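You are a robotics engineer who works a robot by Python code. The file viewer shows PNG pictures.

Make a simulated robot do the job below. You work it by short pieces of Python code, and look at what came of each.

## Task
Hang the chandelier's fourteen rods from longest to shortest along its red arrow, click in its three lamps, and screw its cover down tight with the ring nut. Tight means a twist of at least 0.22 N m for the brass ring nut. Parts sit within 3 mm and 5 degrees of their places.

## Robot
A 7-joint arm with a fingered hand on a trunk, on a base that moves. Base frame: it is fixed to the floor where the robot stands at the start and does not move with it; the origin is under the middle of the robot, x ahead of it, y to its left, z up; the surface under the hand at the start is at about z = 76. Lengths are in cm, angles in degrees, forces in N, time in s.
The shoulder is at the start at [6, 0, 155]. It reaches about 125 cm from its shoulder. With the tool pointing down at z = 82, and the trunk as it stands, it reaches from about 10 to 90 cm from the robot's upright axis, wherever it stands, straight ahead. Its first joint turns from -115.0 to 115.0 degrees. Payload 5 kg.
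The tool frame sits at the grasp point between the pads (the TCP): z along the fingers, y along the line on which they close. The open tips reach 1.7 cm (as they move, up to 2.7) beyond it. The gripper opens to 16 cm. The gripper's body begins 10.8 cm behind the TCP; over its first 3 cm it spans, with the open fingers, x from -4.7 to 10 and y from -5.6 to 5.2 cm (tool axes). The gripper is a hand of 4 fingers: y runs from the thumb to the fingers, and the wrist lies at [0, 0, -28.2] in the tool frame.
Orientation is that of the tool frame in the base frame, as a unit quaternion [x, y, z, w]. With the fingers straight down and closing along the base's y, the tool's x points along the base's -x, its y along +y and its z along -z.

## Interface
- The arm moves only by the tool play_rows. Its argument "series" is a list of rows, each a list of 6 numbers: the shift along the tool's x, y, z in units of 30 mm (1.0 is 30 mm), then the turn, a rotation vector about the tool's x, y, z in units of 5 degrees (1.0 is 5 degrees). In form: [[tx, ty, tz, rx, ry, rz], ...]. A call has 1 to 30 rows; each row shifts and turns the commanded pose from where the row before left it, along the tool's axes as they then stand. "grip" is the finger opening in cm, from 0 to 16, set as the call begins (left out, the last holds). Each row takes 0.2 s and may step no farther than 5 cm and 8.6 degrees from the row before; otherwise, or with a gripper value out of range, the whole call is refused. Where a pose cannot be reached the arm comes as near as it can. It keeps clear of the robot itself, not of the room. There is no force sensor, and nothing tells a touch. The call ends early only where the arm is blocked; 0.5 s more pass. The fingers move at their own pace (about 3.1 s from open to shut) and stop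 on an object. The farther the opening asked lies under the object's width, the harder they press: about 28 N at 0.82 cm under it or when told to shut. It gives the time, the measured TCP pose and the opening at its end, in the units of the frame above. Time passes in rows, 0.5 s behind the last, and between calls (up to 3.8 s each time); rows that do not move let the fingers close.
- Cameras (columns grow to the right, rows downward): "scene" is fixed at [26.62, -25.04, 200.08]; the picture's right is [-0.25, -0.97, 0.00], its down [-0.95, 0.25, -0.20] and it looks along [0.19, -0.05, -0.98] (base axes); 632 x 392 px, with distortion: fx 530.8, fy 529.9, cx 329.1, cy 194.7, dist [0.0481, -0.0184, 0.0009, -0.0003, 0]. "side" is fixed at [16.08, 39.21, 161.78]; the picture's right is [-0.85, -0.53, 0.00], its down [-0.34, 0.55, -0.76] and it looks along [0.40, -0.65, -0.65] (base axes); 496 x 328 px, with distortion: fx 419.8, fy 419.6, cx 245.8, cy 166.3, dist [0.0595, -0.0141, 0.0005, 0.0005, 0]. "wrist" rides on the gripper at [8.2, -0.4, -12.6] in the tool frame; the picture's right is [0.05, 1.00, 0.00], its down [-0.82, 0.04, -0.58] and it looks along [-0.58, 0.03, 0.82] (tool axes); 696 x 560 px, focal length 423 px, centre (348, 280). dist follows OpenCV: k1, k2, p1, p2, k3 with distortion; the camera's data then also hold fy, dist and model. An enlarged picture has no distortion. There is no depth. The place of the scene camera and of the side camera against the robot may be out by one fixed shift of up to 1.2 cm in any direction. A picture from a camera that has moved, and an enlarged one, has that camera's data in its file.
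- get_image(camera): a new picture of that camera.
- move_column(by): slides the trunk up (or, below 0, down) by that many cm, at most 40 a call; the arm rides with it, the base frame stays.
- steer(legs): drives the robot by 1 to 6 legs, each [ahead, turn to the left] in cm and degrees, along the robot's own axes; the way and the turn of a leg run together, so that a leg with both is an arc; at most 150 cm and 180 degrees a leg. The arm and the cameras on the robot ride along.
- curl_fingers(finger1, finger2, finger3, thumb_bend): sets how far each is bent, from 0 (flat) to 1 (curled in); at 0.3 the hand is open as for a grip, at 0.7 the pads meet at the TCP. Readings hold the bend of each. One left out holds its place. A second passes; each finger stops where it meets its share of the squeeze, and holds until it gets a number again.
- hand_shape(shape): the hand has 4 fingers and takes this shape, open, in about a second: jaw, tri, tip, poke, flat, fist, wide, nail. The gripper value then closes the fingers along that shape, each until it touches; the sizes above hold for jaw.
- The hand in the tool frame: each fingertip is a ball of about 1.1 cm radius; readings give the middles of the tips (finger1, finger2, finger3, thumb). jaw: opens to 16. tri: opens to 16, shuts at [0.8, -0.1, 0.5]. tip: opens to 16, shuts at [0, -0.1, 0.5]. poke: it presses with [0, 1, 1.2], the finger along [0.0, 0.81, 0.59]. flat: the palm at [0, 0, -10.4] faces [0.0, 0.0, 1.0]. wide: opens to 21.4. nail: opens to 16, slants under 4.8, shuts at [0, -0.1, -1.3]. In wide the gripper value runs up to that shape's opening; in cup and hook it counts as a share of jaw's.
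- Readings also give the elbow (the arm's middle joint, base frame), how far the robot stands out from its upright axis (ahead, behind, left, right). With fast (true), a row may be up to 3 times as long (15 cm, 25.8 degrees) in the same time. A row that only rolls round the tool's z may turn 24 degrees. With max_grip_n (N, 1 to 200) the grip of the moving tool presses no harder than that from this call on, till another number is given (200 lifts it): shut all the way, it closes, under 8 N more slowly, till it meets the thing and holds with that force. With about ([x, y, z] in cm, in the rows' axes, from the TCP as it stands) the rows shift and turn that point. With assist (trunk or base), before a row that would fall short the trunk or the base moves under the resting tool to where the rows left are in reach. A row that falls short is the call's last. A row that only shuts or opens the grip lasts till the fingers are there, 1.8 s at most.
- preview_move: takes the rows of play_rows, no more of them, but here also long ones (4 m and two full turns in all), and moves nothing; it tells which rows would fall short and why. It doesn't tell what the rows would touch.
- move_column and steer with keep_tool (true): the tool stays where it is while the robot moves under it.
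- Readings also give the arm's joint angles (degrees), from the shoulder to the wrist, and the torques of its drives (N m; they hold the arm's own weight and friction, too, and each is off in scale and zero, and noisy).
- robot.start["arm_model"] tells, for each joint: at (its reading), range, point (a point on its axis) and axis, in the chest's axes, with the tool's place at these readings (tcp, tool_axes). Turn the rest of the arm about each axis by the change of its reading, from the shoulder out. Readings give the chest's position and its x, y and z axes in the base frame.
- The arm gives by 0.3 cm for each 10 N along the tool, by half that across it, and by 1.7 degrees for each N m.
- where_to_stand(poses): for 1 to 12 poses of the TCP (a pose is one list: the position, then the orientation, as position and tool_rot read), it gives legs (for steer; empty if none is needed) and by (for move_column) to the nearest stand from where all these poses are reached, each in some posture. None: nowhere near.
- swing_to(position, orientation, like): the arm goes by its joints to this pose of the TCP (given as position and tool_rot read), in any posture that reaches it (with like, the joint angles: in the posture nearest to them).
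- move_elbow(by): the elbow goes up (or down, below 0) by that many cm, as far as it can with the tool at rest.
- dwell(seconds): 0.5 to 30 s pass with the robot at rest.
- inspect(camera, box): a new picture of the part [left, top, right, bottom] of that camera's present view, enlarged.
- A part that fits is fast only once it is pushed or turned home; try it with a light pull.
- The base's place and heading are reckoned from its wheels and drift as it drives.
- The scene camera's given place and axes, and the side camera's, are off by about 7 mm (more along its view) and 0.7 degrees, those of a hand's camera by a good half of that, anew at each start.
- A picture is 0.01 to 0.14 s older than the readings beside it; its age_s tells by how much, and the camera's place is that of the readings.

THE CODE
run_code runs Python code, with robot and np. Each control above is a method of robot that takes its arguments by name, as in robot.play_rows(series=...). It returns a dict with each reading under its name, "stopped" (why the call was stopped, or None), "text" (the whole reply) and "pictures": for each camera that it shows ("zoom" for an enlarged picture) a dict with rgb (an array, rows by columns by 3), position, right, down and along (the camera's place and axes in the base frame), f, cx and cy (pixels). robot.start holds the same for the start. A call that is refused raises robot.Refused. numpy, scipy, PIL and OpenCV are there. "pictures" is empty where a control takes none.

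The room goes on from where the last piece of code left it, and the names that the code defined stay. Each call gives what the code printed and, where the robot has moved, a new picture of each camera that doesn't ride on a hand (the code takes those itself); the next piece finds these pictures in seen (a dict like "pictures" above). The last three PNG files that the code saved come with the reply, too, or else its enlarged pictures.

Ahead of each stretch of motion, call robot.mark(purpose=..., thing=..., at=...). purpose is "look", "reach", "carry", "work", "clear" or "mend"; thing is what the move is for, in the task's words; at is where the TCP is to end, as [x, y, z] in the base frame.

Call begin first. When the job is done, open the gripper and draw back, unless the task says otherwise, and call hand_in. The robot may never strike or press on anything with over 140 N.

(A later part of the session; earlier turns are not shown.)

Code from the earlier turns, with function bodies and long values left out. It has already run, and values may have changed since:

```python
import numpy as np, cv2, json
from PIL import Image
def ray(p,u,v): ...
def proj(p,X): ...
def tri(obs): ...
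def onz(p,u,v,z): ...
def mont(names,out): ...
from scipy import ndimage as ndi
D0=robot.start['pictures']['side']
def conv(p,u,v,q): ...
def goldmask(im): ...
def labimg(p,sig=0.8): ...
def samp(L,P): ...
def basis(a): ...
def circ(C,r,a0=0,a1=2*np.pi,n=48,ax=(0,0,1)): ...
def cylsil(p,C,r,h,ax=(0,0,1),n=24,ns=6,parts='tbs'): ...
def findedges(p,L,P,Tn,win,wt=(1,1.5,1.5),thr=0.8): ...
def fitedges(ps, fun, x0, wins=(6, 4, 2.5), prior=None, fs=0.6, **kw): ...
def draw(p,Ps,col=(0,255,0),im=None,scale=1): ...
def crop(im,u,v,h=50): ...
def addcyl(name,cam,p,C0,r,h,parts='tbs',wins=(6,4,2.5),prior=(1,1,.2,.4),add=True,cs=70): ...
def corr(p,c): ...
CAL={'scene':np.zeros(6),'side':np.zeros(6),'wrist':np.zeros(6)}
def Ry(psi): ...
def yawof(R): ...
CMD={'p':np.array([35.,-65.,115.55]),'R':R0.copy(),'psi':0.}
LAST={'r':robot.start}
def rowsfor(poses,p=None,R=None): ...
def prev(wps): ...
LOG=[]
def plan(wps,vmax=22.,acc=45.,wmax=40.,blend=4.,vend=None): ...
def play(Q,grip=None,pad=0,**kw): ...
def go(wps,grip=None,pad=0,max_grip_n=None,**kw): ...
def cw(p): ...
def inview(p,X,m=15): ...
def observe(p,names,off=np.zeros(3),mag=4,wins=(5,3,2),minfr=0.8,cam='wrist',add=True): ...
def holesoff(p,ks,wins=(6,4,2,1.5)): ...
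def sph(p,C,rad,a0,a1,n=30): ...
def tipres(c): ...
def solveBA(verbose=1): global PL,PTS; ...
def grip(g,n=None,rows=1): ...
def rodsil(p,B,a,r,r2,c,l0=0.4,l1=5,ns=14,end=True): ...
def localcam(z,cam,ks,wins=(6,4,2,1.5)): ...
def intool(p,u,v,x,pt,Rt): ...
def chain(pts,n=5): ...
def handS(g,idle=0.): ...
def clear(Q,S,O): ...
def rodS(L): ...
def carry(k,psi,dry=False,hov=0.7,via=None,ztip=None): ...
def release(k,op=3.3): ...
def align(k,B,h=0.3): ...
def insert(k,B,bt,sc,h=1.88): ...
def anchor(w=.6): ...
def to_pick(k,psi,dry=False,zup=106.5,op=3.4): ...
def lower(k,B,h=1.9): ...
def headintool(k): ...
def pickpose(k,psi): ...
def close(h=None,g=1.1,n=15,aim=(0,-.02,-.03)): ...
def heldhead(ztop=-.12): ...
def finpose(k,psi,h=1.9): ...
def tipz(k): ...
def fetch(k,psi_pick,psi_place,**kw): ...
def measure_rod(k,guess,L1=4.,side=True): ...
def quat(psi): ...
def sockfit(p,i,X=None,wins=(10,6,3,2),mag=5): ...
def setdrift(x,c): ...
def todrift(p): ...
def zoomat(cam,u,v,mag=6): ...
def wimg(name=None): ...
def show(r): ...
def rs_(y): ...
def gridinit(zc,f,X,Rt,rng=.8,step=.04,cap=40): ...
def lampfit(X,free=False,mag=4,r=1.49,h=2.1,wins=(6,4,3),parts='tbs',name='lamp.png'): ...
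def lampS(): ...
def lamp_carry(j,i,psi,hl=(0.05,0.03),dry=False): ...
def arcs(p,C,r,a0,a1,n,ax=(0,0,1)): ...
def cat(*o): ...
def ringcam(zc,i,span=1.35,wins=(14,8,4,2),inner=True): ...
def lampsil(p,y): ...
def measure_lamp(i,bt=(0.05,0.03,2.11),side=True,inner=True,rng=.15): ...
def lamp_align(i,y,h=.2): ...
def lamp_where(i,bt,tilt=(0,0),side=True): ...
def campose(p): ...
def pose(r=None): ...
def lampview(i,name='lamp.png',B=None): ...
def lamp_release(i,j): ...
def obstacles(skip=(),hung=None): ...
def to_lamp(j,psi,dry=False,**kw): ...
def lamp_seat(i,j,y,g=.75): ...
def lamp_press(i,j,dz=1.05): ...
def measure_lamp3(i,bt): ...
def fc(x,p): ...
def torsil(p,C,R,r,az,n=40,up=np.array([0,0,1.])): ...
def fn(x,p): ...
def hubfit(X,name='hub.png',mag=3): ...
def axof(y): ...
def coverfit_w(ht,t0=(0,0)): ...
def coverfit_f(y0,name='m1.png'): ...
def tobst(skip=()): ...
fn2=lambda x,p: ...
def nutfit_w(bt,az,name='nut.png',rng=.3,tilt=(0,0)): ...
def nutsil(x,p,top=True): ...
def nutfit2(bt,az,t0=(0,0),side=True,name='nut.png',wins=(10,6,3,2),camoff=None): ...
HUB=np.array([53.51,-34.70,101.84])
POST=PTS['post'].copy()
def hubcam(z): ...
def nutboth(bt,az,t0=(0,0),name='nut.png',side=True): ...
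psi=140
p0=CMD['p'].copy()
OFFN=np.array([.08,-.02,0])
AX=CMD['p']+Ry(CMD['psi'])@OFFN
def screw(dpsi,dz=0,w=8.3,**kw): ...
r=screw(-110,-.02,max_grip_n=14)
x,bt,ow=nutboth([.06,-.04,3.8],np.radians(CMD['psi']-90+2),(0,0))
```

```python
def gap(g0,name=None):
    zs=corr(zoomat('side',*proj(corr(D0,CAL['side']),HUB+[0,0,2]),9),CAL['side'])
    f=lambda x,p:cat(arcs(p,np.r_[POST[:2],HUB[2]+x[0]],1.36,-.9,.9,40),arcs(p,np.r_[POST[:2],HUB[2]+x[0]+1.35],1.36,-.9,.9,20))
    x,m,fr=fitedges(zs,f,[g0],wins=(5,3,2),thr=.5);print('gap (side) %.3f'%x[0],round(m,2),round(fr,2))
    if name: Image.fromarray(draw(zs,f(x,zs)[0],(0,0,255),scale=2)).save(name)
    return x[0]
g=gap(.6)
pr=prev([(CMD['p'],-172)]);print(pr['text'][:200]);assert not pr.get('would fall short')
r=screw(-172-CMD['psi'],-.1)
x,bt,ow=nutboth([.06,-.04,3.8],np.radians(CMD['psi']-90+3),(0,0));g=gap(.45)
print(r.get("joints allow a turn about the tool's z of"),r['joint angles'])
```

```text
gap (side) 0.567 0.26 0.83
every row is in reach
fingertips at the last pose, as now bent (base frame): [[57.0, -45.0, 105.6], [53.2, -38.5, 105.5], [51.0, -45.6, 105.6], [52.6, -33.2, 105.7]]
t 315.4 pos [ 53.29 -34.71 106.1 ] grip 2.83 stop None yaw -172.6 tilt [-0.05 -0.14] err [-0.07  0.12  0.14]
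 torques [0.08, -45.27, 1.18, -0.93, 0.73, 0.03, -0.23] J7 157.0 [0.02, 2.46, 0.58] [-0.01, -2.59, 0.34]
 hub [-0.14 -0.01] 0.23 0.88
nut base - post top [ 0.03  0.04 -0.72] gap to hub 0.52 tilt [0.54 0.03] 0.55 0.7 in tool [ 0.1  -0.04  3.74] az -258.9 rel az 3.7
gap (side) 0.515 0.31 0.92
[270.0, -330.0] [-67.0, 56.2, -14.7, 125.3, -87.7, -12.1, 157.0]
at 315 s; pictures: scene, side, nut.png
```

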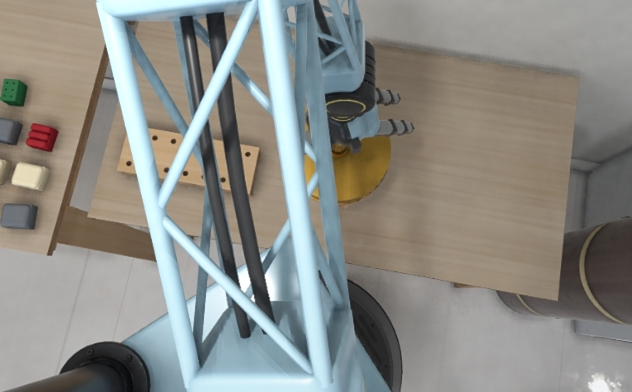

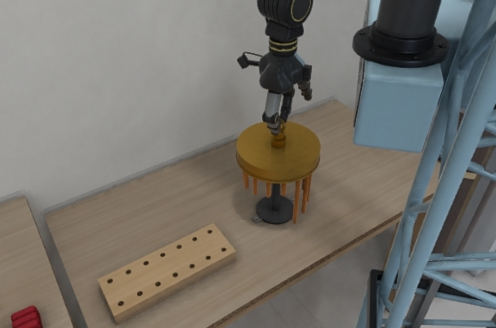

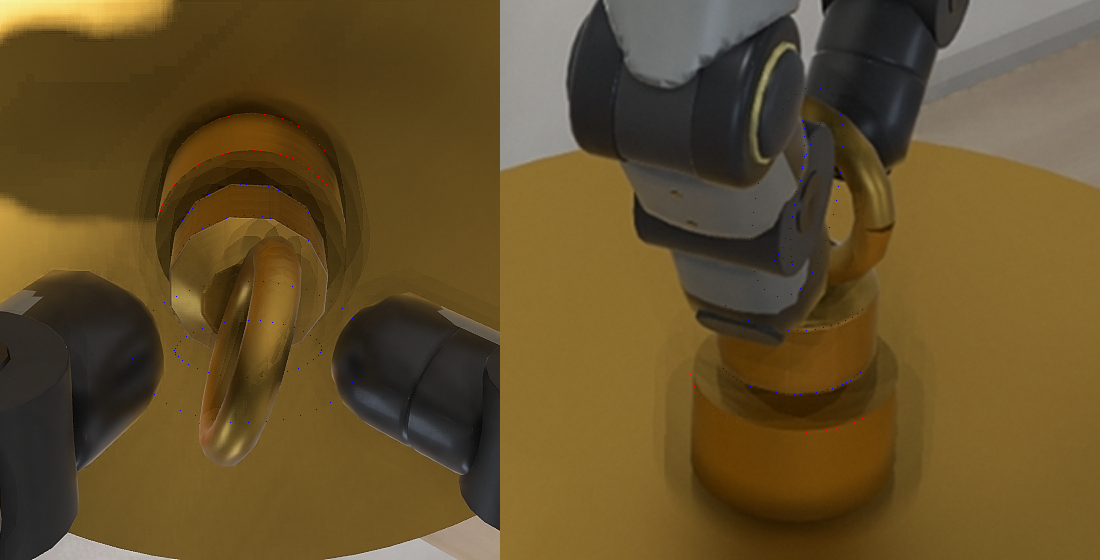

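```python
def ringaz(g,guess=None,name='nut.png',span=90):
    pt,Rt=pose();W=cw(wimg());B=np.r_[POST[:2],HUB[2]+g]
    z,ow,Ph=hubcam(cw(zoomat('wrist',*proj(W,B+[0,0,1.5]),2.3)))
    zs=corr(zoomat('side',*proj(corr(D0,CAL['side']),B+[0,0,2]),8),CAL['side'])
    f=lambda x,p:torsil(p,B+[x[1],x[2],3.27+x[3]] if p is z else B+[0,0,3.27+x[3]],1.48,.33,x[0],n=60)
    G=[cv2.GaussianBlur(np.minimum(np.linalg.norm(np.stack([ndi.sobel(L[...,c],a) for c in range(3) for a in(0,1)],-1),axis=-1),25),(0,0),2) for L in(labimg(z),labimg(zs))]
    c=0 if guess is None else guess;best=(-1,)
    for a in np.arange(c-span,c+span+.1,1.5):
        s_=0
        for p,gi,w in zip((z,zs),G,(1,.6)):
            uv=proj(p,f([np.radians(a),0,0,0],p)[0]);s_+=w*ndi.map_coordinates(gi,[uv[:,1],uv[:,0]],order=1).mean()
        if s_>best[0]:best=(s_,a)
    x,m,fr=fitedges([z,zs],f,[np.radians(best[1]),0,0,0],wins=(7,4,2),prior=[1,.05,.05,.05],thr=.6);az=np.degrees(x[0])
    print('ring az %.1f'%az,x[1:],round(m,2),round(fr,2),'finger ahead of contact side %.1f'%((yawof(Rt)+90-az)%180),'axis in tool',Rt.T@(B+ow+[0,0,3.27]-pt))
    a=draw(z,f(x,z)[0],(0,0,255));b=draw(zs,f(x,zs)[0],(0,0,255),scale=2)
    Image.fromarray(np.hstack([a[:,100:600],b[44:604,200:800]])).save(name);return az
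az=ringaz(.515,-8,span=30)
for ps in (az+180+64-90,):
    print(ps,prev([(CMD['p'],ps)])['text'][:200])
```

```text
hub [-0.14 -0.01] 0.02 0.9
ring az -6.6 [0.05 0.04 0.09] 0.55 0.8 finger ahead of contact side 104.1 axis in tool [0.06 0.   0.48]
147.3825437812139 every row is in reach
fingertips at the last pose, as now bent (base frame): [[48.4, -47.9, 107.4], [51.4, -38.0, 105.5], [43.4, -44.6, 107.5], [54.2, -33.8, 105.7]]
at 315 s; pictures: scene, side, nut.png
```

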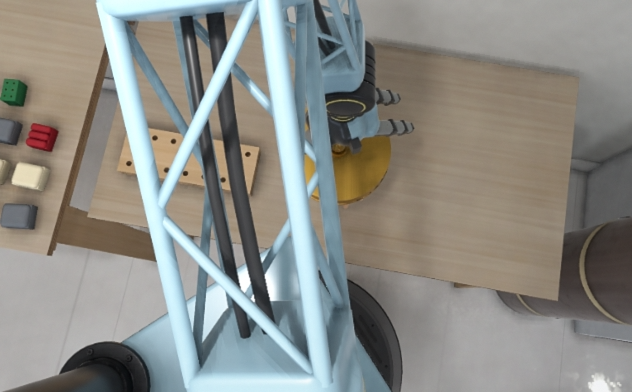

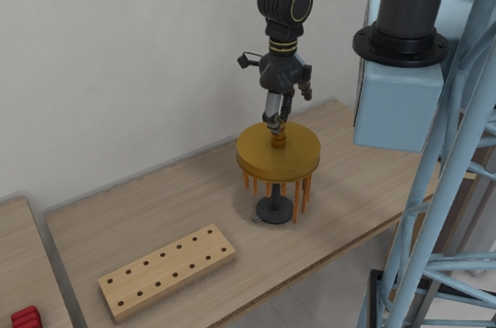

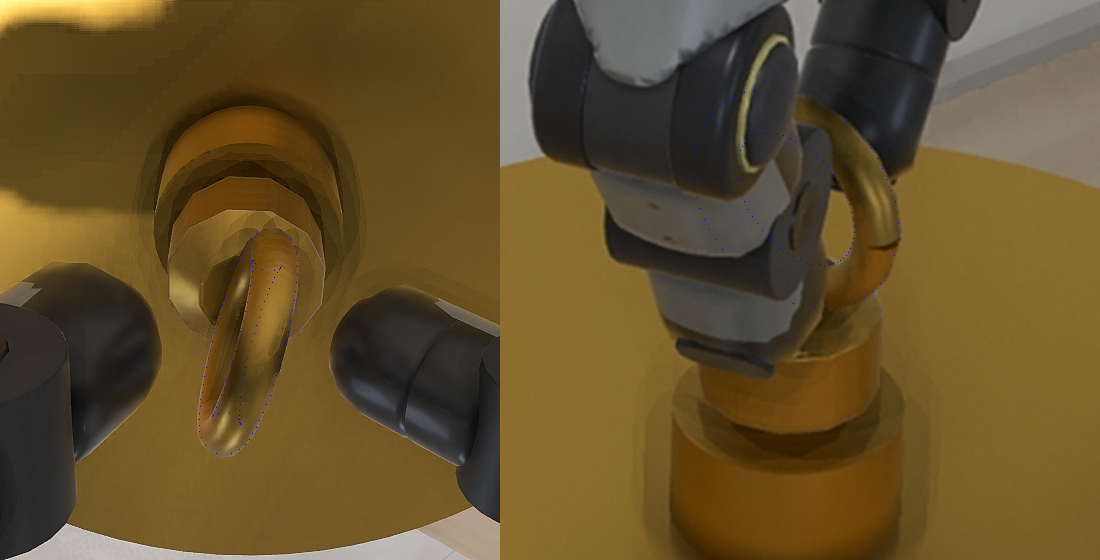

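```python
def roll(dpsi,w=23.,lead=0,tail=0,**kw):
    n=max(1,int(np.ceil(abs(dpsi)/w)))
    while True:
        v=np.ones(n)
        if n>=3: v[0]=v[-1]=.4
        if n>=6: v[1]=v[-2]=.8
        d=v/v.sum()*dpsi
        if np.abs(d).max()<=w+1e-6:break
        n+=1
    rows=[[0]*6]*lead+[[0,0,0,0,0,float(-a/5)] for a in d]+[[0]*6]*tail
    r=robot.play_rows(series=rows,**kw);LAST['r']=r;LOG.append({k:v for k,v in r.items() if k!='pictures'})
    CMD['psi']+=dpsi;CMD['R']=Ry(CMD['psi']);show(r);print(' torques',r['joint torques'],'J7',r['joint angles'][6],r['fingertips'][1],r['fingertips'][3])
    if r['stopped']: print(r['text']);raise RuntimeError('stopped')
    return r
robot.mark(purpose='work',thing='ring nut',at=[float(PL[0]),float(PL[1]),105.6])
r=roll(147-CMD['psi'],lead=2,grip=4.8,max_grip_n=30)
az=ringaz(.515,-6.6,span=15)
r=grip(1.3)
az=ringaz(.515,-6.6,span=15)
```

```text
t 320.4 pos [ 53.33 -34.9  106.07] grip 4.93 stop None yaw 146.9 tilt [-0.07 -0.22] err [-0.02 -0.08  0.12]
 torques [0.51, -44.39, -4.11, 0.78, 0.8, 0.21, -0.21] J7 -157.7 [-0.05, 3.51, 0.62] [0.03, -3.68, 0.39]
 hub [-0.03 -0.27] 0.23 0.95
ring az -6.7 [0.01 0.03 0.07] 0.46 0.81 finger ahead of contact side 63.6 axis in tool [ 0.14 -0.01  0.45]
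t 322.2 pos [ 53.3  -34.62 106.07] grip 1.37 stop None yaw 146.5 tilt [-0.04 -0.1 ] err [-0.05  0.2   0.11]
[[3.07, 12.08, -1.12], [0.03, 1.79, 0.72], [-3.04, 12.56, -1.47], [0.0, -1.9, 0.41]]
 hub [-0.05  0.02] 0.05 0.95
ring az -7.5 [0.03 0.02 0.06] 0.46 0.77 finger ahead of contact side 64.0 axis in tool [ 0.14 -0.03  0.44]
at 322 s; pictures: scene, side, nut.png
```

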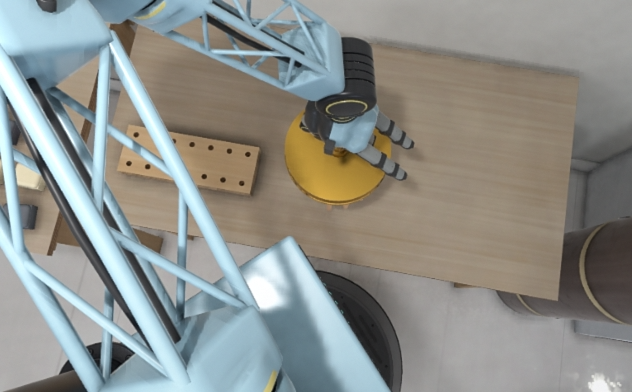

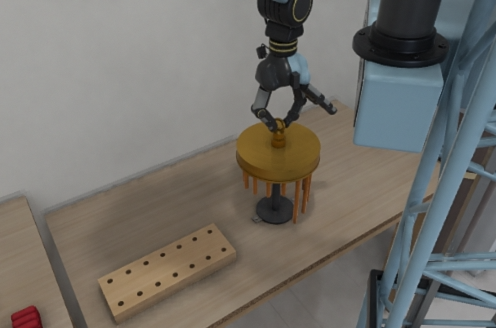

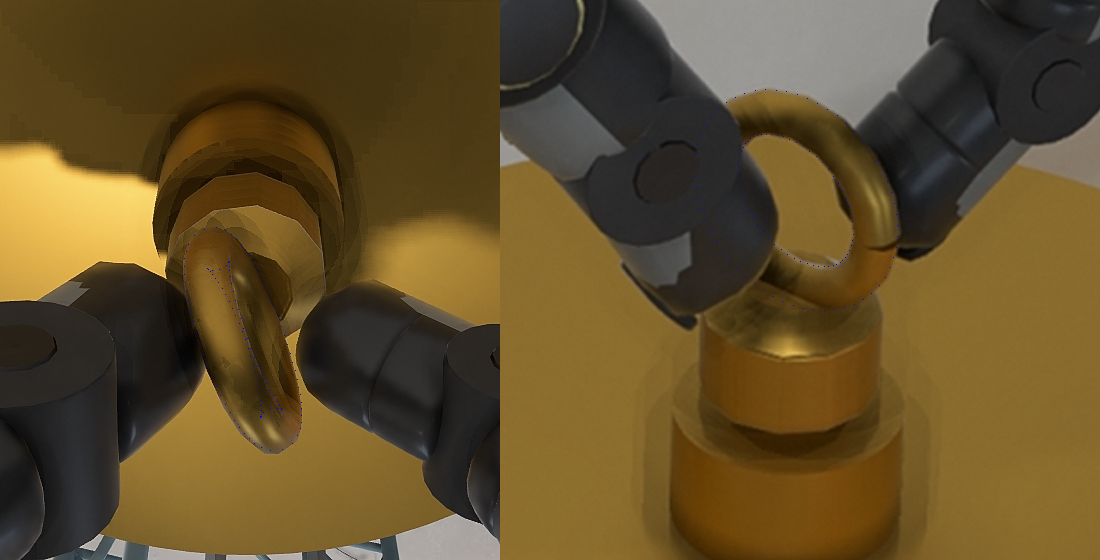

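```python
r=roll(-26,w=7,tail=1)
az=ringaz(.515,-14,span=20)
```

```text
t 323.9 pos [ 53.27 -34.82 106.  ] grip 1.25 stop None yaw 121.0 tilt [-0.28 -0.09] err [-0.08  0.01  0.05]
 torques [1.02, -43.48, -5.08, 0.09, 0.87, 0.81, -0.26] J7 -131.9 [0.03, 1.79, 0.72] [-0.01, -1.98, 0.35]
 hub [-0.09 -0.12] 0.01 0.97
ring az -19.6 [0.05 0.   0.08] 0.46 0.85 finger ahead of contact side 50.5 axis in tool [ 0.06 -0.11  0.38]
at 324 s; pictures: scene, side, nut.png
```

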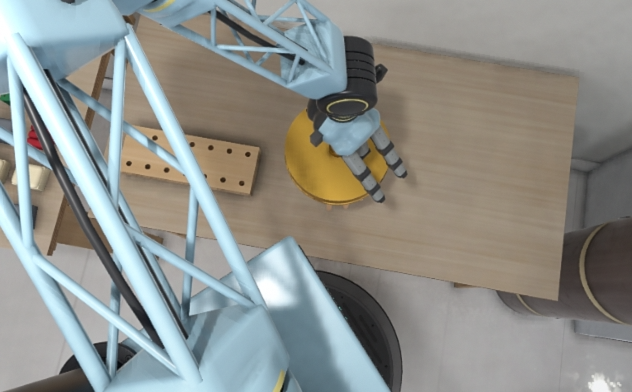

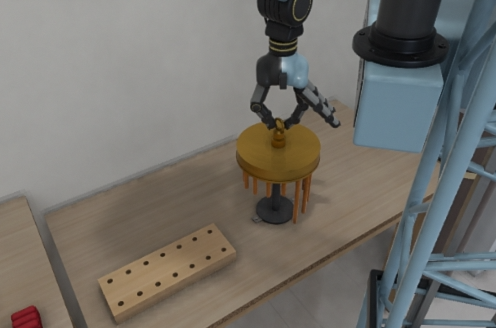

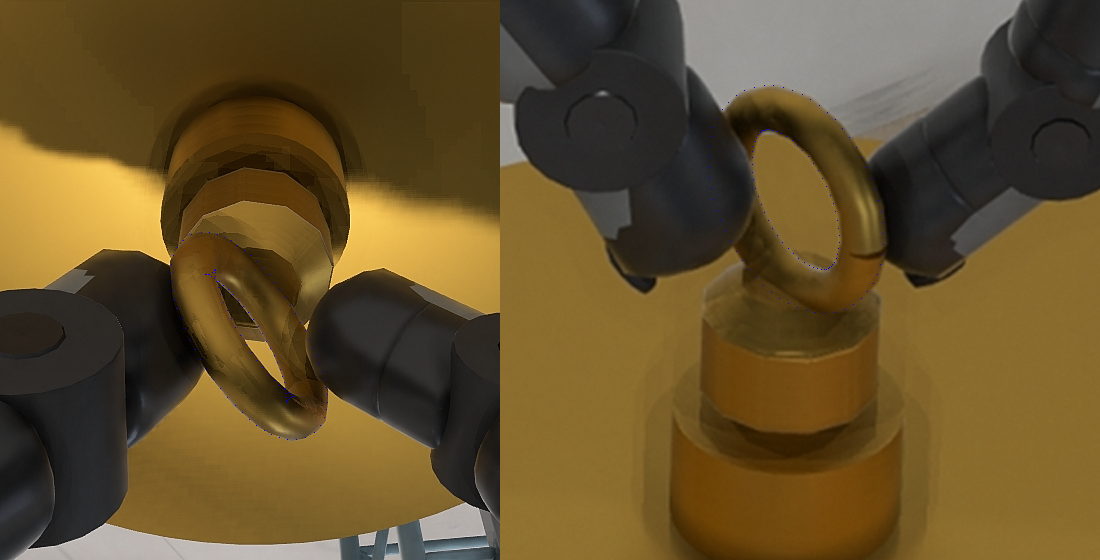

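```python
g0=gap(.51);a0=az
OFFN=np.array([.08,-.03,0]);AX=CMD['p']+Ry(CMD['psi'])@OFFN+[.03,0,0]
r=screw(-160,-.1)
az=ringaz(.4,a0-160,span=20);g1=gap(.4);print('pitch',(g0-g1)/(a0-az)*360)
```

```text
gap (side) 0.520 0.25 0.93
t 328.9 pos [ 53.54 -34.83 106.12] grip 0.78 stop None yaw -39.6 tilt [ 0.22 -0.25] err [0.01 0.08 0.26]
 torques [0.58, -45.62, -1.88, -1.24, 1.06, 0.13, -0.26] J7 25.6 [0.08, 1.53, 0.6] [0.09, -1.6, 0.37]
 hub [ 0.05 -0.07] 0.13 0.97
ring az -186.6 [-0.    0.03  0.1 ] 0.39 0.87 finger ahead of contact side 57.0 axis in tool [0.05 0.04 0.61]
gap (side) 0.452 0.47 1.0
pitch 0.1446467260050054
at 329 s; pictures: scene, side, nut.png
```

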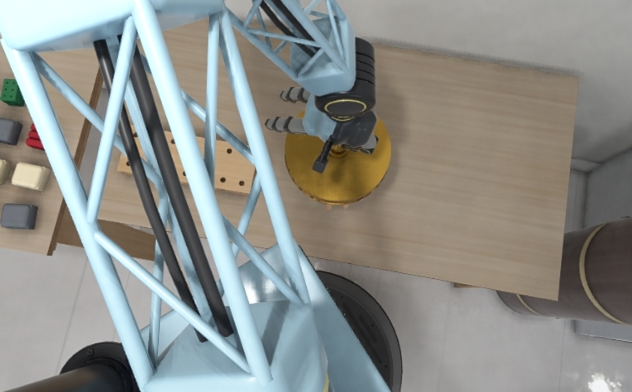

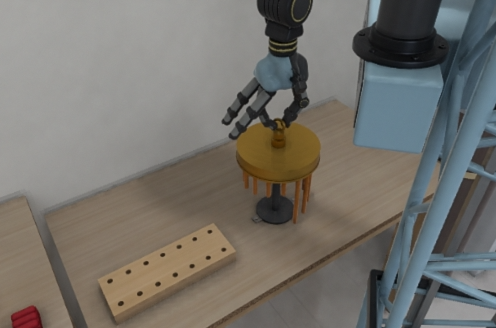

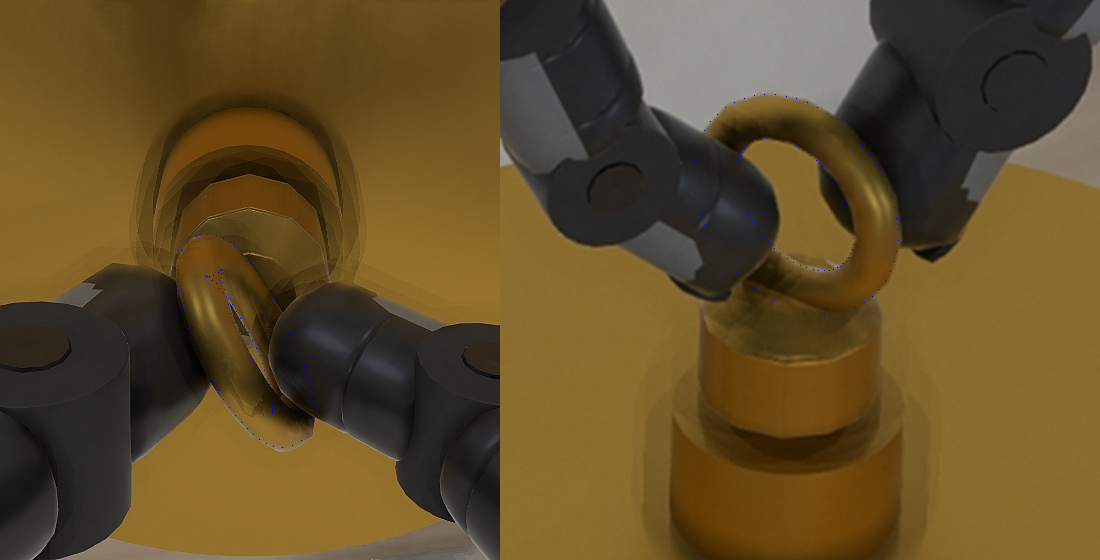

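```python
a0=az;d=-178-CMD['psi'];pr=prev([(CMD['p'],-178)]);assert not pr.get('would fall short')
r=screw(d,-.06)
az=ringaz(.39,a0+d,span=25);g1=gap(.39)
```

```text
t 333.1 pos [ 53.29 -34.88 106.04] grip 0.76 stop None yaw -178.1 tilt [ 0.03 -0.38] err [-0.08  0.03  0.25]
 torques [0.12, -46.13, 1.23, -2.05, 0.93, 0.23, -0.26] J7 161.6 [-0.05, 1.55, 0.66] [0.04, -1.72, 0.45]
 hub [-0.07 -0.06] 0.01 0.92
ring az -324.0 [0.03 0.03 0.05] 0.62 0.67 finger ahead of contact side 56.0 axis in tool [ 0.12 -0.12  0.54]
gap (side) 0.395 0.27 1.0
at 333 s; pictures: scene, side, nut.png
```

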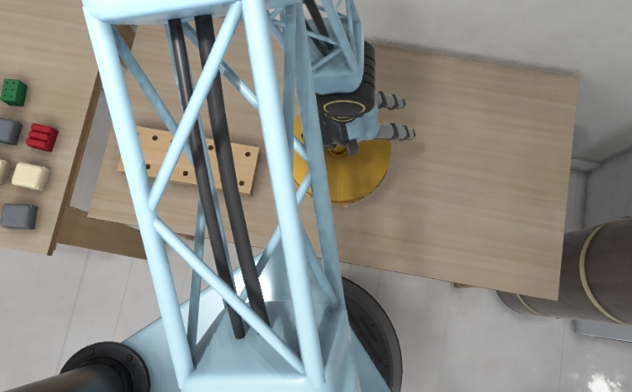

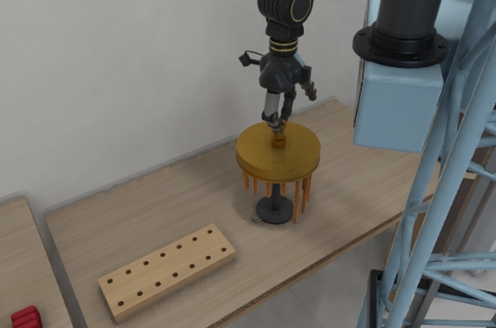

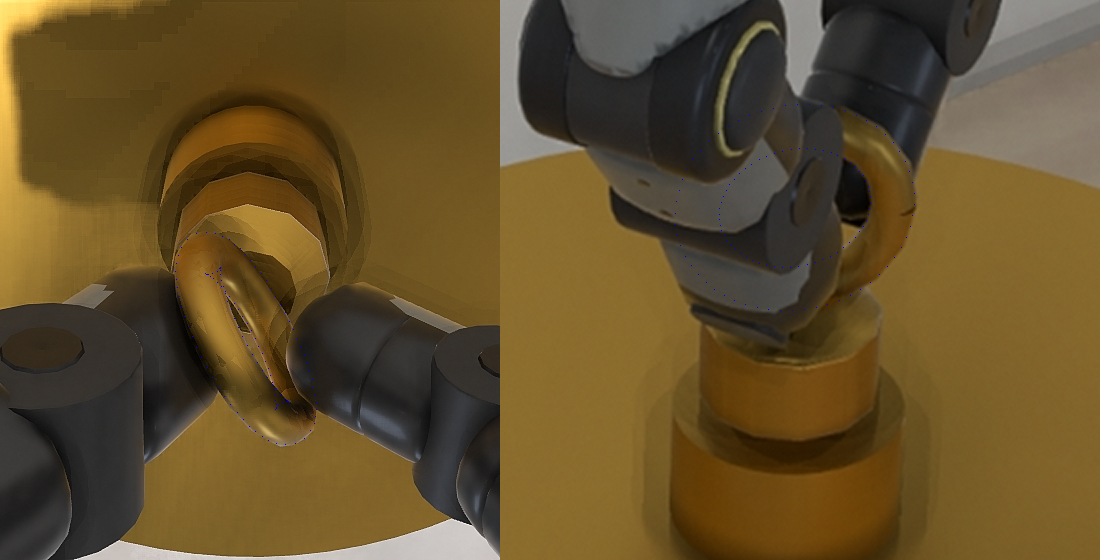

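```python
print(LAST['r']['joint angles'],LAST['r'].get("joints allow a turn about the tool's z of"))
for d in (-20,-60,-180,345,368):
    n=int(np.ceil(abs(d)/20));pr=robot.preview_move(series=[[0,0,0,0,0,-d/n/5]]*n);print(d,pr['text'].split('fingertips')[0][:260])
```

```text
[-68.2, 56.4, -15.9, 125.4, -86.2, -12.9, 161.6] [260.0, -340.0]
-20 every row is in reach

-60 every row is in reach

-180 every row is in reach

345 every row is in reach

368 every row is in reach
at 333 s; pictures: scene, side
```

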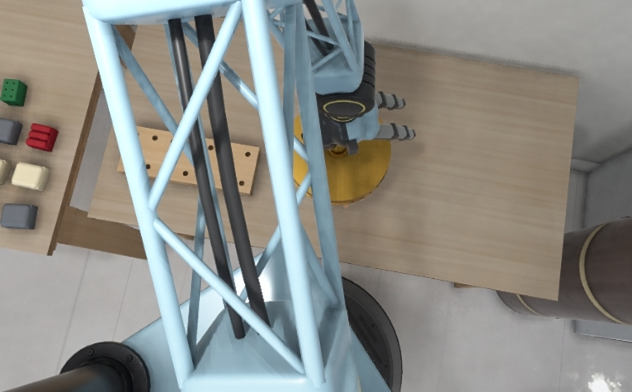

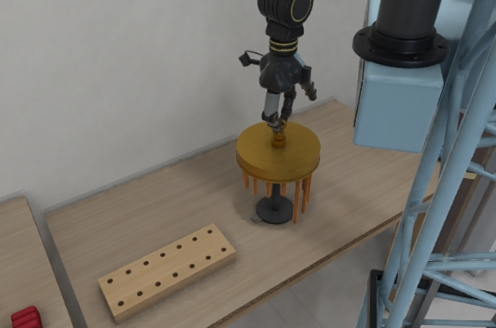

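```python
def rollrows(dpsi,w,ease=True):
    n=max(1,int(np.ceil(abs(dpsi)/w)))
    while True:
        v=np.ones(n)
        if n>=3: v[0]=v[-1]=.4
        if n>=6: v[1]=v[-2]=.8
        d=v/v.sum()*dpsi
        if np.abs(d).max()<=w+1e-6:break
        n+=1
    return [[0,0,0,0,0,float(-a/5)] for a in d]
def rawplay(rows,**kw):
    r=robot.play_rows(series=rows,**kw);LAST['r']=r;LOG.append({k:v for k,v in r.items() if k!='pictures'})
    for a in rows:
        CMD['p']=CMD['p']+CMD['R']@np.array(a[:3])*3;CMD['psi']-=a[5]*5;CMD['R']=Ry(CMD['psi'])
    show(r);print(' torques',r['joint torques'],'J7',r['joint angles'][6],r['fingertips'][1],r['fingertips'][3])
    if r['stopped']: print(r['text']);raise RuntimeError('stopped')
    return r
def rewind(az,dz=.05,back=70):
    tgt=az-90+back
    while tgt<CMD['psi']+100: tgt+=180
    rawplay([[0]*6]*3+rollrows(tgt-CMD['psi'],23.5),grip=4.8)
    return tgt
def stroke(to,dz=.05,w=20):
    return rawplay([[0,0,dz/3,0,0,0]]+[[0]*6]*3+rollrows(to-CMD['psi'],w),grip=1.2)
for c in range(2):
    rewind(az);a0=ringaz(g1,az,span=12)
    stroke(-178,dz=.0 if c==0 else .06)
    az=ringaz(g1-.075,a0-180,span=20);g1=gap(g1-.075)
    assert abs(az-(a0-180))<12
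```

```text
t 338.0 pos [ 53.31 -34.8  106.08] grip 4.58 stop None yaw 15.7 tilt [-0.18  0.17] err [-0.06  0.11  0.29]
 torques [-0.08, -44.99, -2.08, 0.72, 0.69, 0.02, -0.3] J7 -27.9 [0.03, 3.39, 0.66] [-0.03, -3.74, 0.47]
 hub [-0.1  -0.04] 0.13 0.97
ring az -323.8 [0.05 0.07 0.02] 0.43 0.76 finger ahead of contact side 69.5 axis in tool [-0.09  0.04  0.58]
t 342.7 pos [ 53.36 -34.76 106.09] grip 1.21 stop None yaw -178.3 tilt [-0.3  -0.26] err [-0.01  0.15  0.29]
 torques [-0.5, -45.86, 0.62, -1.61, 0.92, -0.01, -0.38] J7 164.8 [-0.01, 1.6, 0.58] [-0.03, -1.86, 0.44]
 hub [-0.06  0.01] 0.2 0.88
ring az -499.1 [-0.    0.03  0.03] 0.58 0.75 finger ahead of contact side 50.8 axis in tool [ 0.07 -0.08  0.66]
gap (side) 0.318 0.26 0.97
t 347.0 pos [ 53.32 -34.86 106.21] grip 4.83 stop None yaw 20.7 tilt [0.18 0.03] err [-0.05  0.05  0.41]
 torques [0.27, -44.77, -1.75, 0.88, 0.87, -0.08, -0.24] J7 -34.0 [-0.01, 3.41, 0.6] [-0.05, -3.72, 0.37]
 hub [-0.1 -0. ] 0.03 0.98
ring az -499.4 [0.02 0.05 0.07] 0.51 0.76 finger ahead of contact side 70.1 axis in tool [-0.12  0.13  0.78]
t 351.7 pos [ 53.38 -34.9  106.07] grip 1.1 stop None yaw -178.3 tilt [-0.11  0.06] err [0.01 0.01 0.33]
 torques [0.11, -46.65, 0.82, -0.73, 0.89, 0.18, -0.26] J7 163.1 [-0.04, 1.6, 0.68] [0.02, -2.0, 0.37]
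 hub [-0.05 -0.08] 0.02 0.9
ring az -678.1 [-0.    0.03  0.05] 0.55 0.72 finger ahead of contact side 49.8 axis in tool [ 0.06 -0.12  0.71]
gap (side) 0.244 0.25 0.92
at 352 s; pictures: scene, side, nut.png
```

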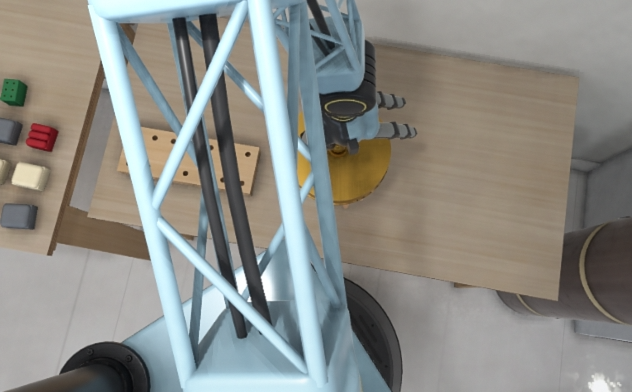

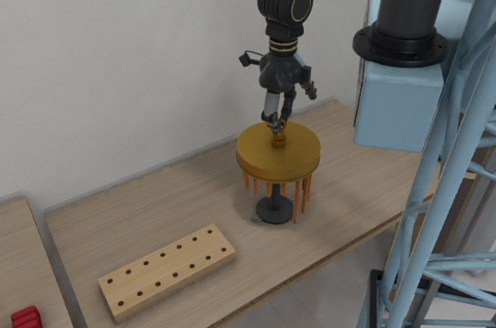

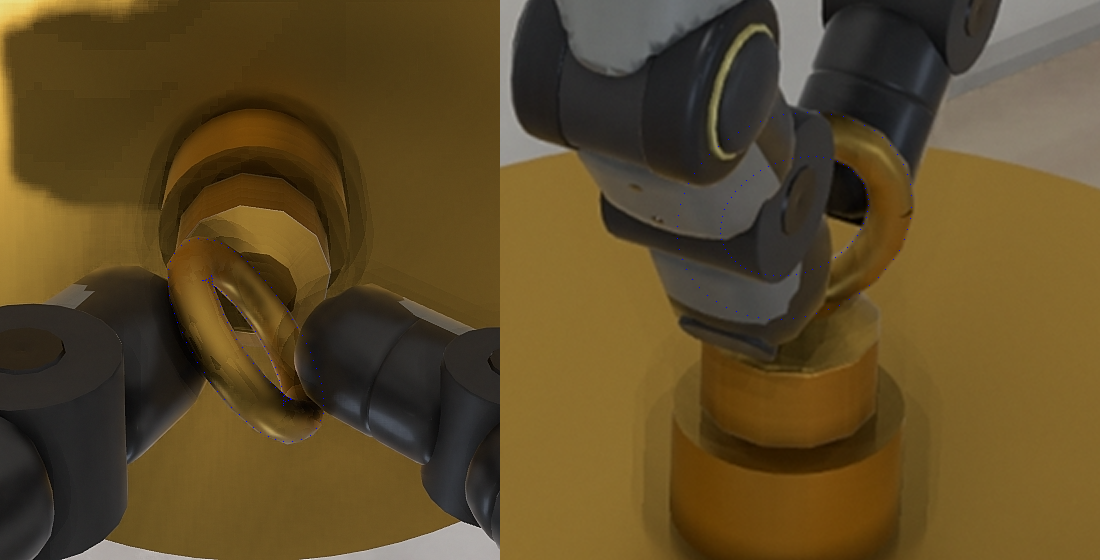

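```python
for c in range(2):
    rewind(az);a0=ringaz(g1,az,span=12)
    stroke(-178,dz=.22 if c==0 else .08)
    az=ringaz(g1-.075,a0-180,span=20);g1=gap(g1-.075)
    assert abs(az-(a0-180))<12
```

```text
t 355.9 pos [ 53.25 -34.84 106.11] grip 4.74 stop None yaw 21.6 tilt [-0.05  0.17] err [-0.12  0.07  0.38]
 torques [-0.05, -44.9, -1.61, 0.18, 0.79, 0.03, -0.28] J7 -34.5 [-0.05, 3.31, 0.59] [-0.02, -3.74, 0.34]
 hub [-0.06 -0.02] 0.02 0.97
ring az -678.6 [0.03 0.06 0.05] 0.44 0.79 finger ahead of contact side 70.2 axis in tool [-0.21  0.04  0.76]
t 360.0 pos [ 53.26 -34.9  105.94] grip 1.25 stop None yaw -178.2 tilt [0.21 0.1 ] err [-0.11  0.01  0.42]
 torques [-0.33, -45.79, 2.33, -1.15, 0.76, -0.2, -0.25] J7 159.1 [-0.01, 1.64, 0.68] [0.07, -2.0, 0.42]
 hub [-0.15 -0.12] 0.2 0.9
ring az -856.0 [-0.01  0.03  0.05] 0.52 0.75 finger ahead of contact side 47.8 axis in tool [ 0.07 -0.08  0.66]
gap (side) 0.169 0.26 0.97
t 364.1 pos [ 53.29 -34.8  105.71] grip 4.75 stop None yaw 23.9 tilt [-0.32  0.32] err [-0.08  0.11  0.19]
 torques [0.34, -45.05, -1.51, 0.51, 0.82, 0.08, -0.23] J7 -36.4 [0.07, 3.44, 0.6] [0.0, -3.66, 0.43]
 hub [-0.13 -0.08] 0.21 0.97
ring az -857.8 [0.01 0.04 0.07] 0.46 0.79 finger ahead of contact side 71.7 axis in tool [-0.07 -0.01  0.43]
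t 369.0 pos [ 53.33 -34.97 105.69] grip 1.3 stop None yaw -178.1 tilt [-0.36 -0.26] err [-0.04 -0.06  0.26]
 torques [-0.15, -46.06, 1.83, -1.54, 0.79, 0.03, -0.31] J7 161.9 [0.06, 1.66, 0.61] [-0.04, -1.86, 0.39]
 hub [-0.06 -0.17] 0.12 0.92
ring az -1037.4 [0.03 0.04 0.05] 0.58 0.73 finger ahead of contact side 49.3 axis in tool [ 0.11 -0.1   0.49]
gap (side) 0.099 0.25 0.95
at 369 s; pictures: scene, side, nut.png
```

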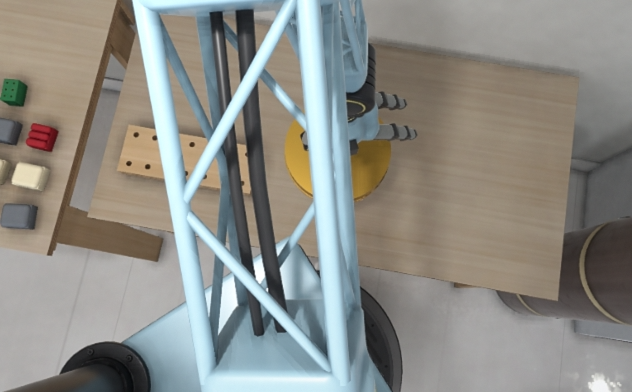

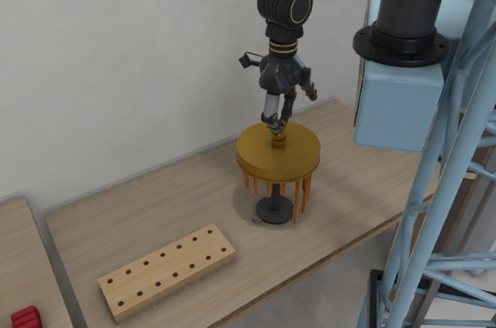

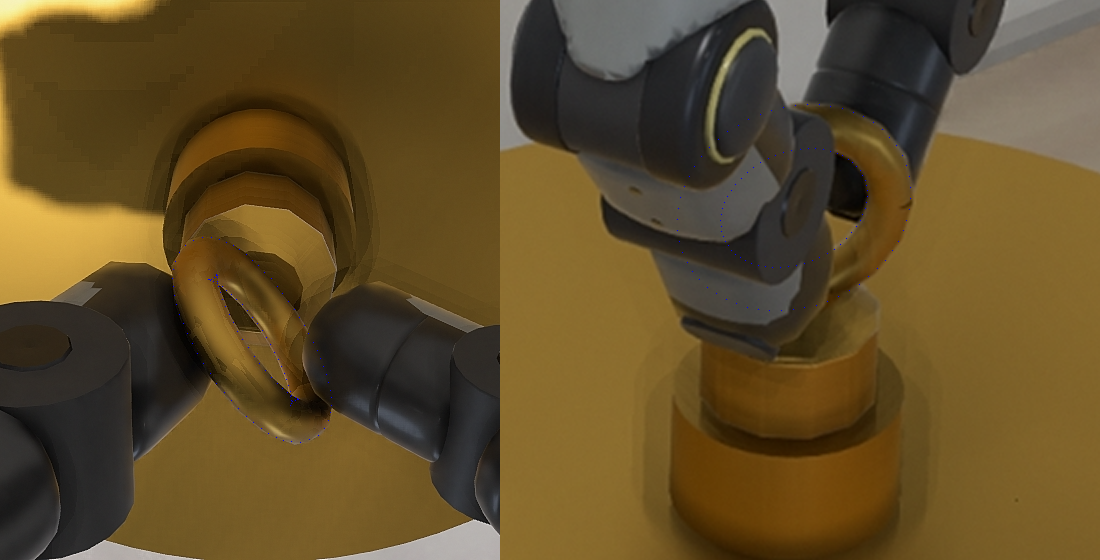

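```python
rewind(az);a0=ringaz(g1,az,span=12)
stroke(-132,dz=.05,w=15)
az=ringaz(g1-.055,a0-134,span=25);g1=gap(g1-.055,'gap.png')
```

```text
t 373.2 pos [ 53.2  -34.69 105.69] grip 4.92 stop None yaw 22.6 tilt [-0.13  0.26] err [-0.17  0.22  0.25]
 torques [-0.3, -44.93, -1.45, 0.02, 1.01, -0.1, -0.32] J7 -35.4 [0.07, 3.47, 0.6] [-0.03, -3.69, 0.4]
 hub [-0.11  0.05] 0.01 0.97
ring az -1037.4 [ 0.07  0.08 -0.01] 0.46 0.81 finger ahead of contact side 70.0 axis in tool [-0.18 -0.03  0.48]
t 378.2 pos [ 53.34 -34.78 105.64] grip 1.29 stop None yaw -132.2 tilt [-0.07 -0.24] err [-0.03  0.13  0.26]
 torques [0.66, -45.43, 1.41, 0.0, 0.76, 0.32, -0.36] J7 115.5 [0.02, 1.71, 0.63] [0.03, -1.89, 0.36]
 hub [-0.1  -0.06] 0.04 0.98
ring az -1173.4 [0.   0.03 0.06] 0.5 0.74 finger ahead of contact side 51.1 axis in tool [0.05 0.01 0.49]
gap (side) 0.049 0.27 0.98
at 378 s; pictures: scene, side, nut.png, gap.png
```

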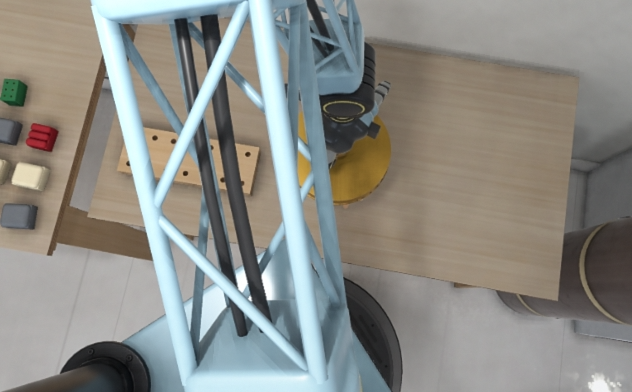

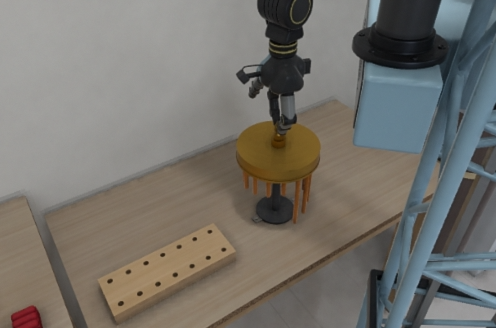

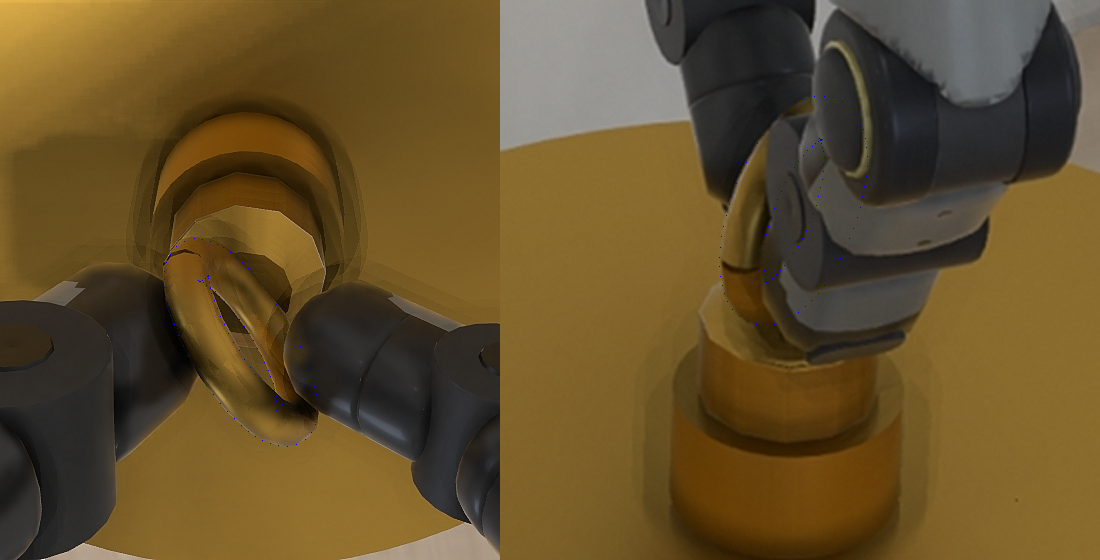

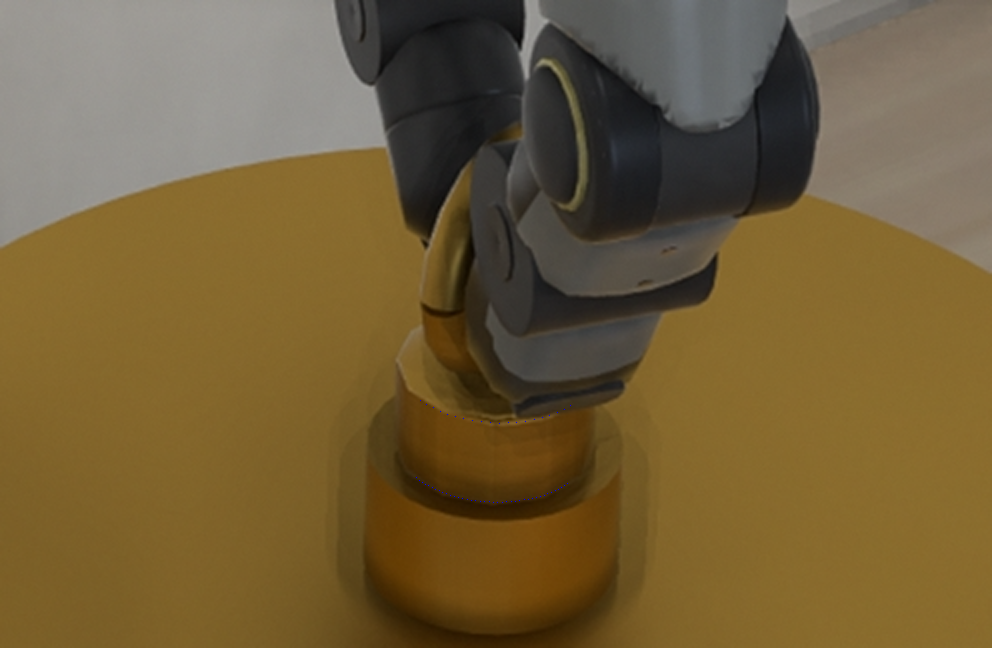

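```python
rewind(az,back=66);a0=ringaz(g1,az,span=12)
stroke(CMD['psi']-16-22,dz=.02,w=10)
def state():
    global az
    az=ringaz(max(g1,0),az-8,span=22);pt,Rt=pose();lag=(yawof(Rt)+90-az)%180;tq=LAST['r']['joint torques'][6]+.29
    print('== psi %.1f az %.1f contact %.1f twist %.2f yaw lag %.2f grip %.2f'%(CMD['psi'],az,lag,tq,(yawof(Rt)-CMD['psi']+180)%360-180,LAST['r']['grip_width']));return lag,tq
az=a0-14;lag,tq=state()
for it in range(9):
    if lag<45.5 or abs(tq)>.17: break
    rawplay(rollrows(-15,7.5));lag,tq=state()
g1=gap(0.02)
```

```text
t 382.3 pos [ 53.34 -34.88 105.72] grip 4.73 stop None yaw 62.7 tilt [-0.06  0.02] err [-0.03  0.03  0.33]
 torques [-0.24, -44.04, -2.78, 0.31, 0.77, 0.13, -0.42] J7 -75.2 [-0.01, 3.4, 0.7] [0.06, -3.52, 0.47]
 hub [-0.08 -0.09] 0.01 0.97
ring az -1172.6 [0.03 0.05 0.05] 0.49 0.83 finger ahead of contact side 65.3 axis in tool [-0.11 -0.01  0.56]
t 385.7 pos [ 53.41 -34.91 105.64] grip 1.26 stop None yaw 24.2 tilt [-0.03 -0.07] err [ 0.04 -0.    0.28]
 torques [0.21, -44.69, -1.75, 0.82, 0.64, -0.15, -0.31] J7 -37.8 [0.0, 1.74, 0.69] [0.01, -1.93, 0.36]
 hub [-0.06 -0.11] 0.04 0.95
ring az -1194.8 [ 0.07  0.05 -0.01] 0.67 0.7 finger ahead of contact side 49.0 axis in tool [-0.05  0.09  0.48]
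== psi 24.6 az -1194.8 contact 49.0 twist -0.02 yaw lag -0.42 grip 1.26
t 386.6 pos [ 53.34 -34.79 105.55] grip 1.16 stop None yaw 9.2 tilt [-0.1  -0.07] err [-0.03  0.12  0.19]
 torques [-0.35, -44.05, -0.83, -0.42, 0.75, -0.26, -0.3] J7 -22.8 [0.01, 1.63, 0.6] [-0.04, -2.01, 0.51]
 hub [-0.13 -0.01] 0.02 1.0
ring az -1210.6 [ 0.06  0.04 -0.04] 0.59 0.7 finger ahead of contact side 49.8 axis in tool [-0.03  0.08  0.4 ]
== psi 9.6 az -1210.6 contact 49.8 twist -0.01 yaw lag -0.41 grip 1.16
t 387.5 pos [ 53.35 -34.8  105.58] grip 1.17 stop None yaw -5.9 tilt [-0.22 -0.14] err [-0.02  0.11  0.21]
 torques [0.09, -45.46, -0.17, -0.77, 0.81, -0.6, -0.34] J7 -8.0 [-0.03, 1.7, 0.7] [-0.03, -1.91, 0.4]
 hub [-0.1  -0.01] 0.03 0.93
ring az -1224.5 [0.03 0.04 0.02] 0.49 0.79 finger ahead of contact side 48.6 axis in tool [-0.03  0.1   0.42]
== psi -5.4 az -1224.5 contact 48.6 twist -0.05 yaw lag -0.51 grip 1.17
t 388.4 pos [ 53.35 -34.83 105.58] grip 1.33 stop None yaw -20.7 tilt [-0.21 -0.16] err [-0.02  0.08  0.21]
 torques [0.0, -46.11, -0.42, -1.78, 1.02, -0.42, -0.19] J7 6.9 [0.02, 1.68, 0.59] [-0.03, -1.91, 0.4]
 hub [-0.04 -0.03] 0.04 0.97
ring az -1237.2 [0.03 0.03 0.01] 0.47 0.83 finger ahead of contact side 46.5 axis in tool [-0.05  0.13  0.42]
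== psi -20.4 az -1237.2 contact 46.5 twist 0.10 yaw lag -0.30 grip 1.33
t 389.2 pos [ 53.23 -34.8  105.55] grip 1.33 stop None yaw -35.3 tilt [-0.09 -0.2 ] err [-0.14  0.11  0.19]
 torques [-0.04, -46.84, -0.67, -2.25, 1.31, 0.02, -0.16] J7 20.7 [-0.02, 1.86, 0.59] [-0.03, -1.91, 0.4]
 hub [-0.13 -0.03] 0.2 0.97
ring az -1248.3 [0.02 0.04 0.02] 0.45 0.83 finger ahead of contact side 43.1 axis in tool [-0.06  0.13  0.39]
== psi -35.4 az -1248.3 contact 43.1 twist 0.13 yaw lag 0.09 grip 1.33
gap (side) 0.027 0.25 1.0
at 389 s; pictures: scene, side, nut.png
```

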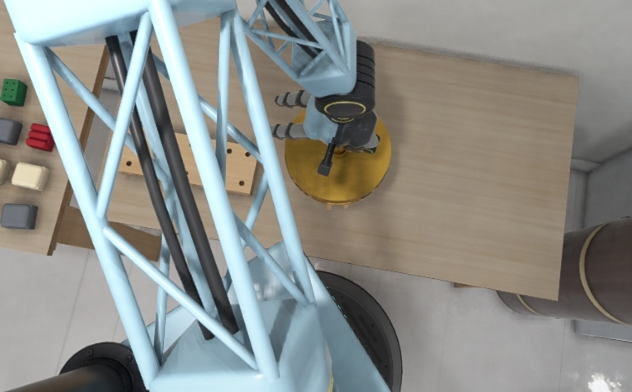

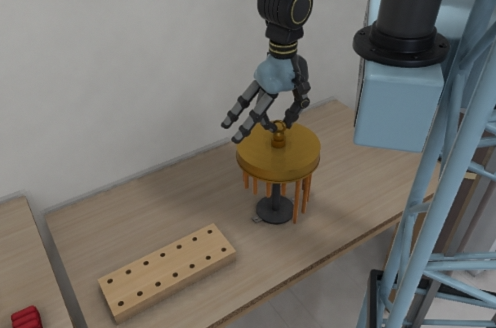

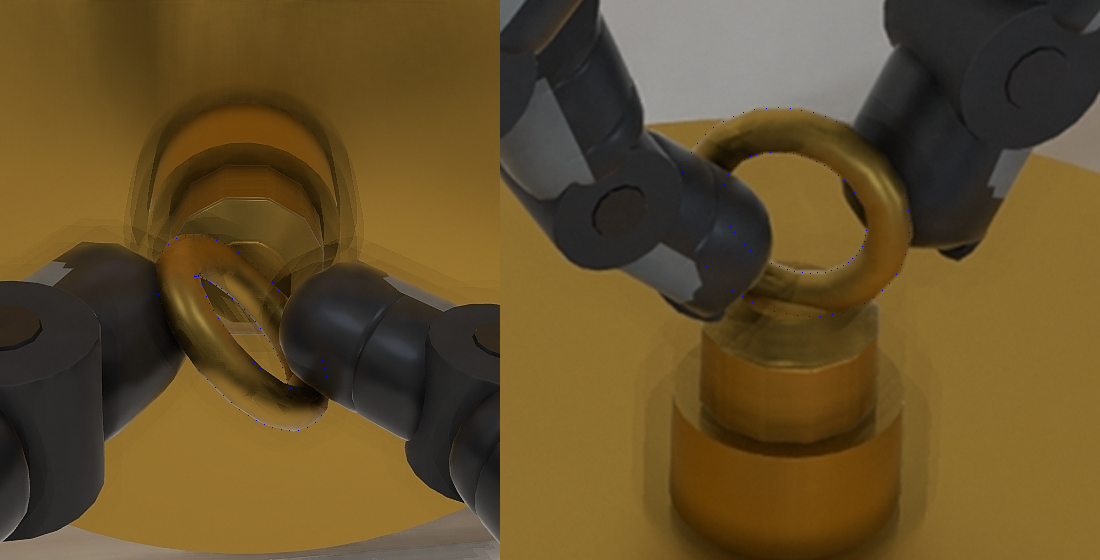

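```python
for it in range(2):
    rawplay(rollrows(-12,6));lag,tq=state()
    if tq>.36 or lag<33: break
```

```text
t 390.1 pos [ 53.19 -34.76 105.57] grip 1.19 stop None yaw -47.2 tilt [-0.35 -0.15] err [-0.18  0.15  0.2 ]
 torques [0.21, -45.11, 0.58, -2.68, 1.39, -0.44, -0.03] J7 33.2 [-0.02, 1.86, 0.59] [0.01, -2.01, 0.5]
 hub [-0.14 -0.03] 0.12 0.95
ring az -1256.9 [0.03 0.04 0.03] 0.5 0.83 finger ahead of contact side 39.7 axis in tool [-0.09  0.14  0.43]
== psi -47.4 az -1256.9 contact 39.7 twist 0.26 yaw lag 0.15 grip 1.19
t 391.0 pos [ 53.22 -34.67 105.65] grip 1.29 stop None yaw -58.7 tilt [-0.28 -0.11] err [-0.15  0.24  0.28]
 torques [0.56, -48.21, -0.84, -4.14, 1.79, 0.18, 0.17] J7 44.5 [-0.02, 1.86, 0.59] [0.01, -2.07, 0.5]
 hub [-0.02 -0.04] 0.21 0.95
ring az -1263.7 [0.03 0.04 0.04] 0.46 0.81 finger ahead of contact side 35.0 axis in tool [-0.18  0.17  0.51]
== psi -59.4 az -1263.7 contact 35.0 twist 0.46 yaw lag 0.66 grip 1.29
at 391 s; pictures: scene, side, nut.png
```

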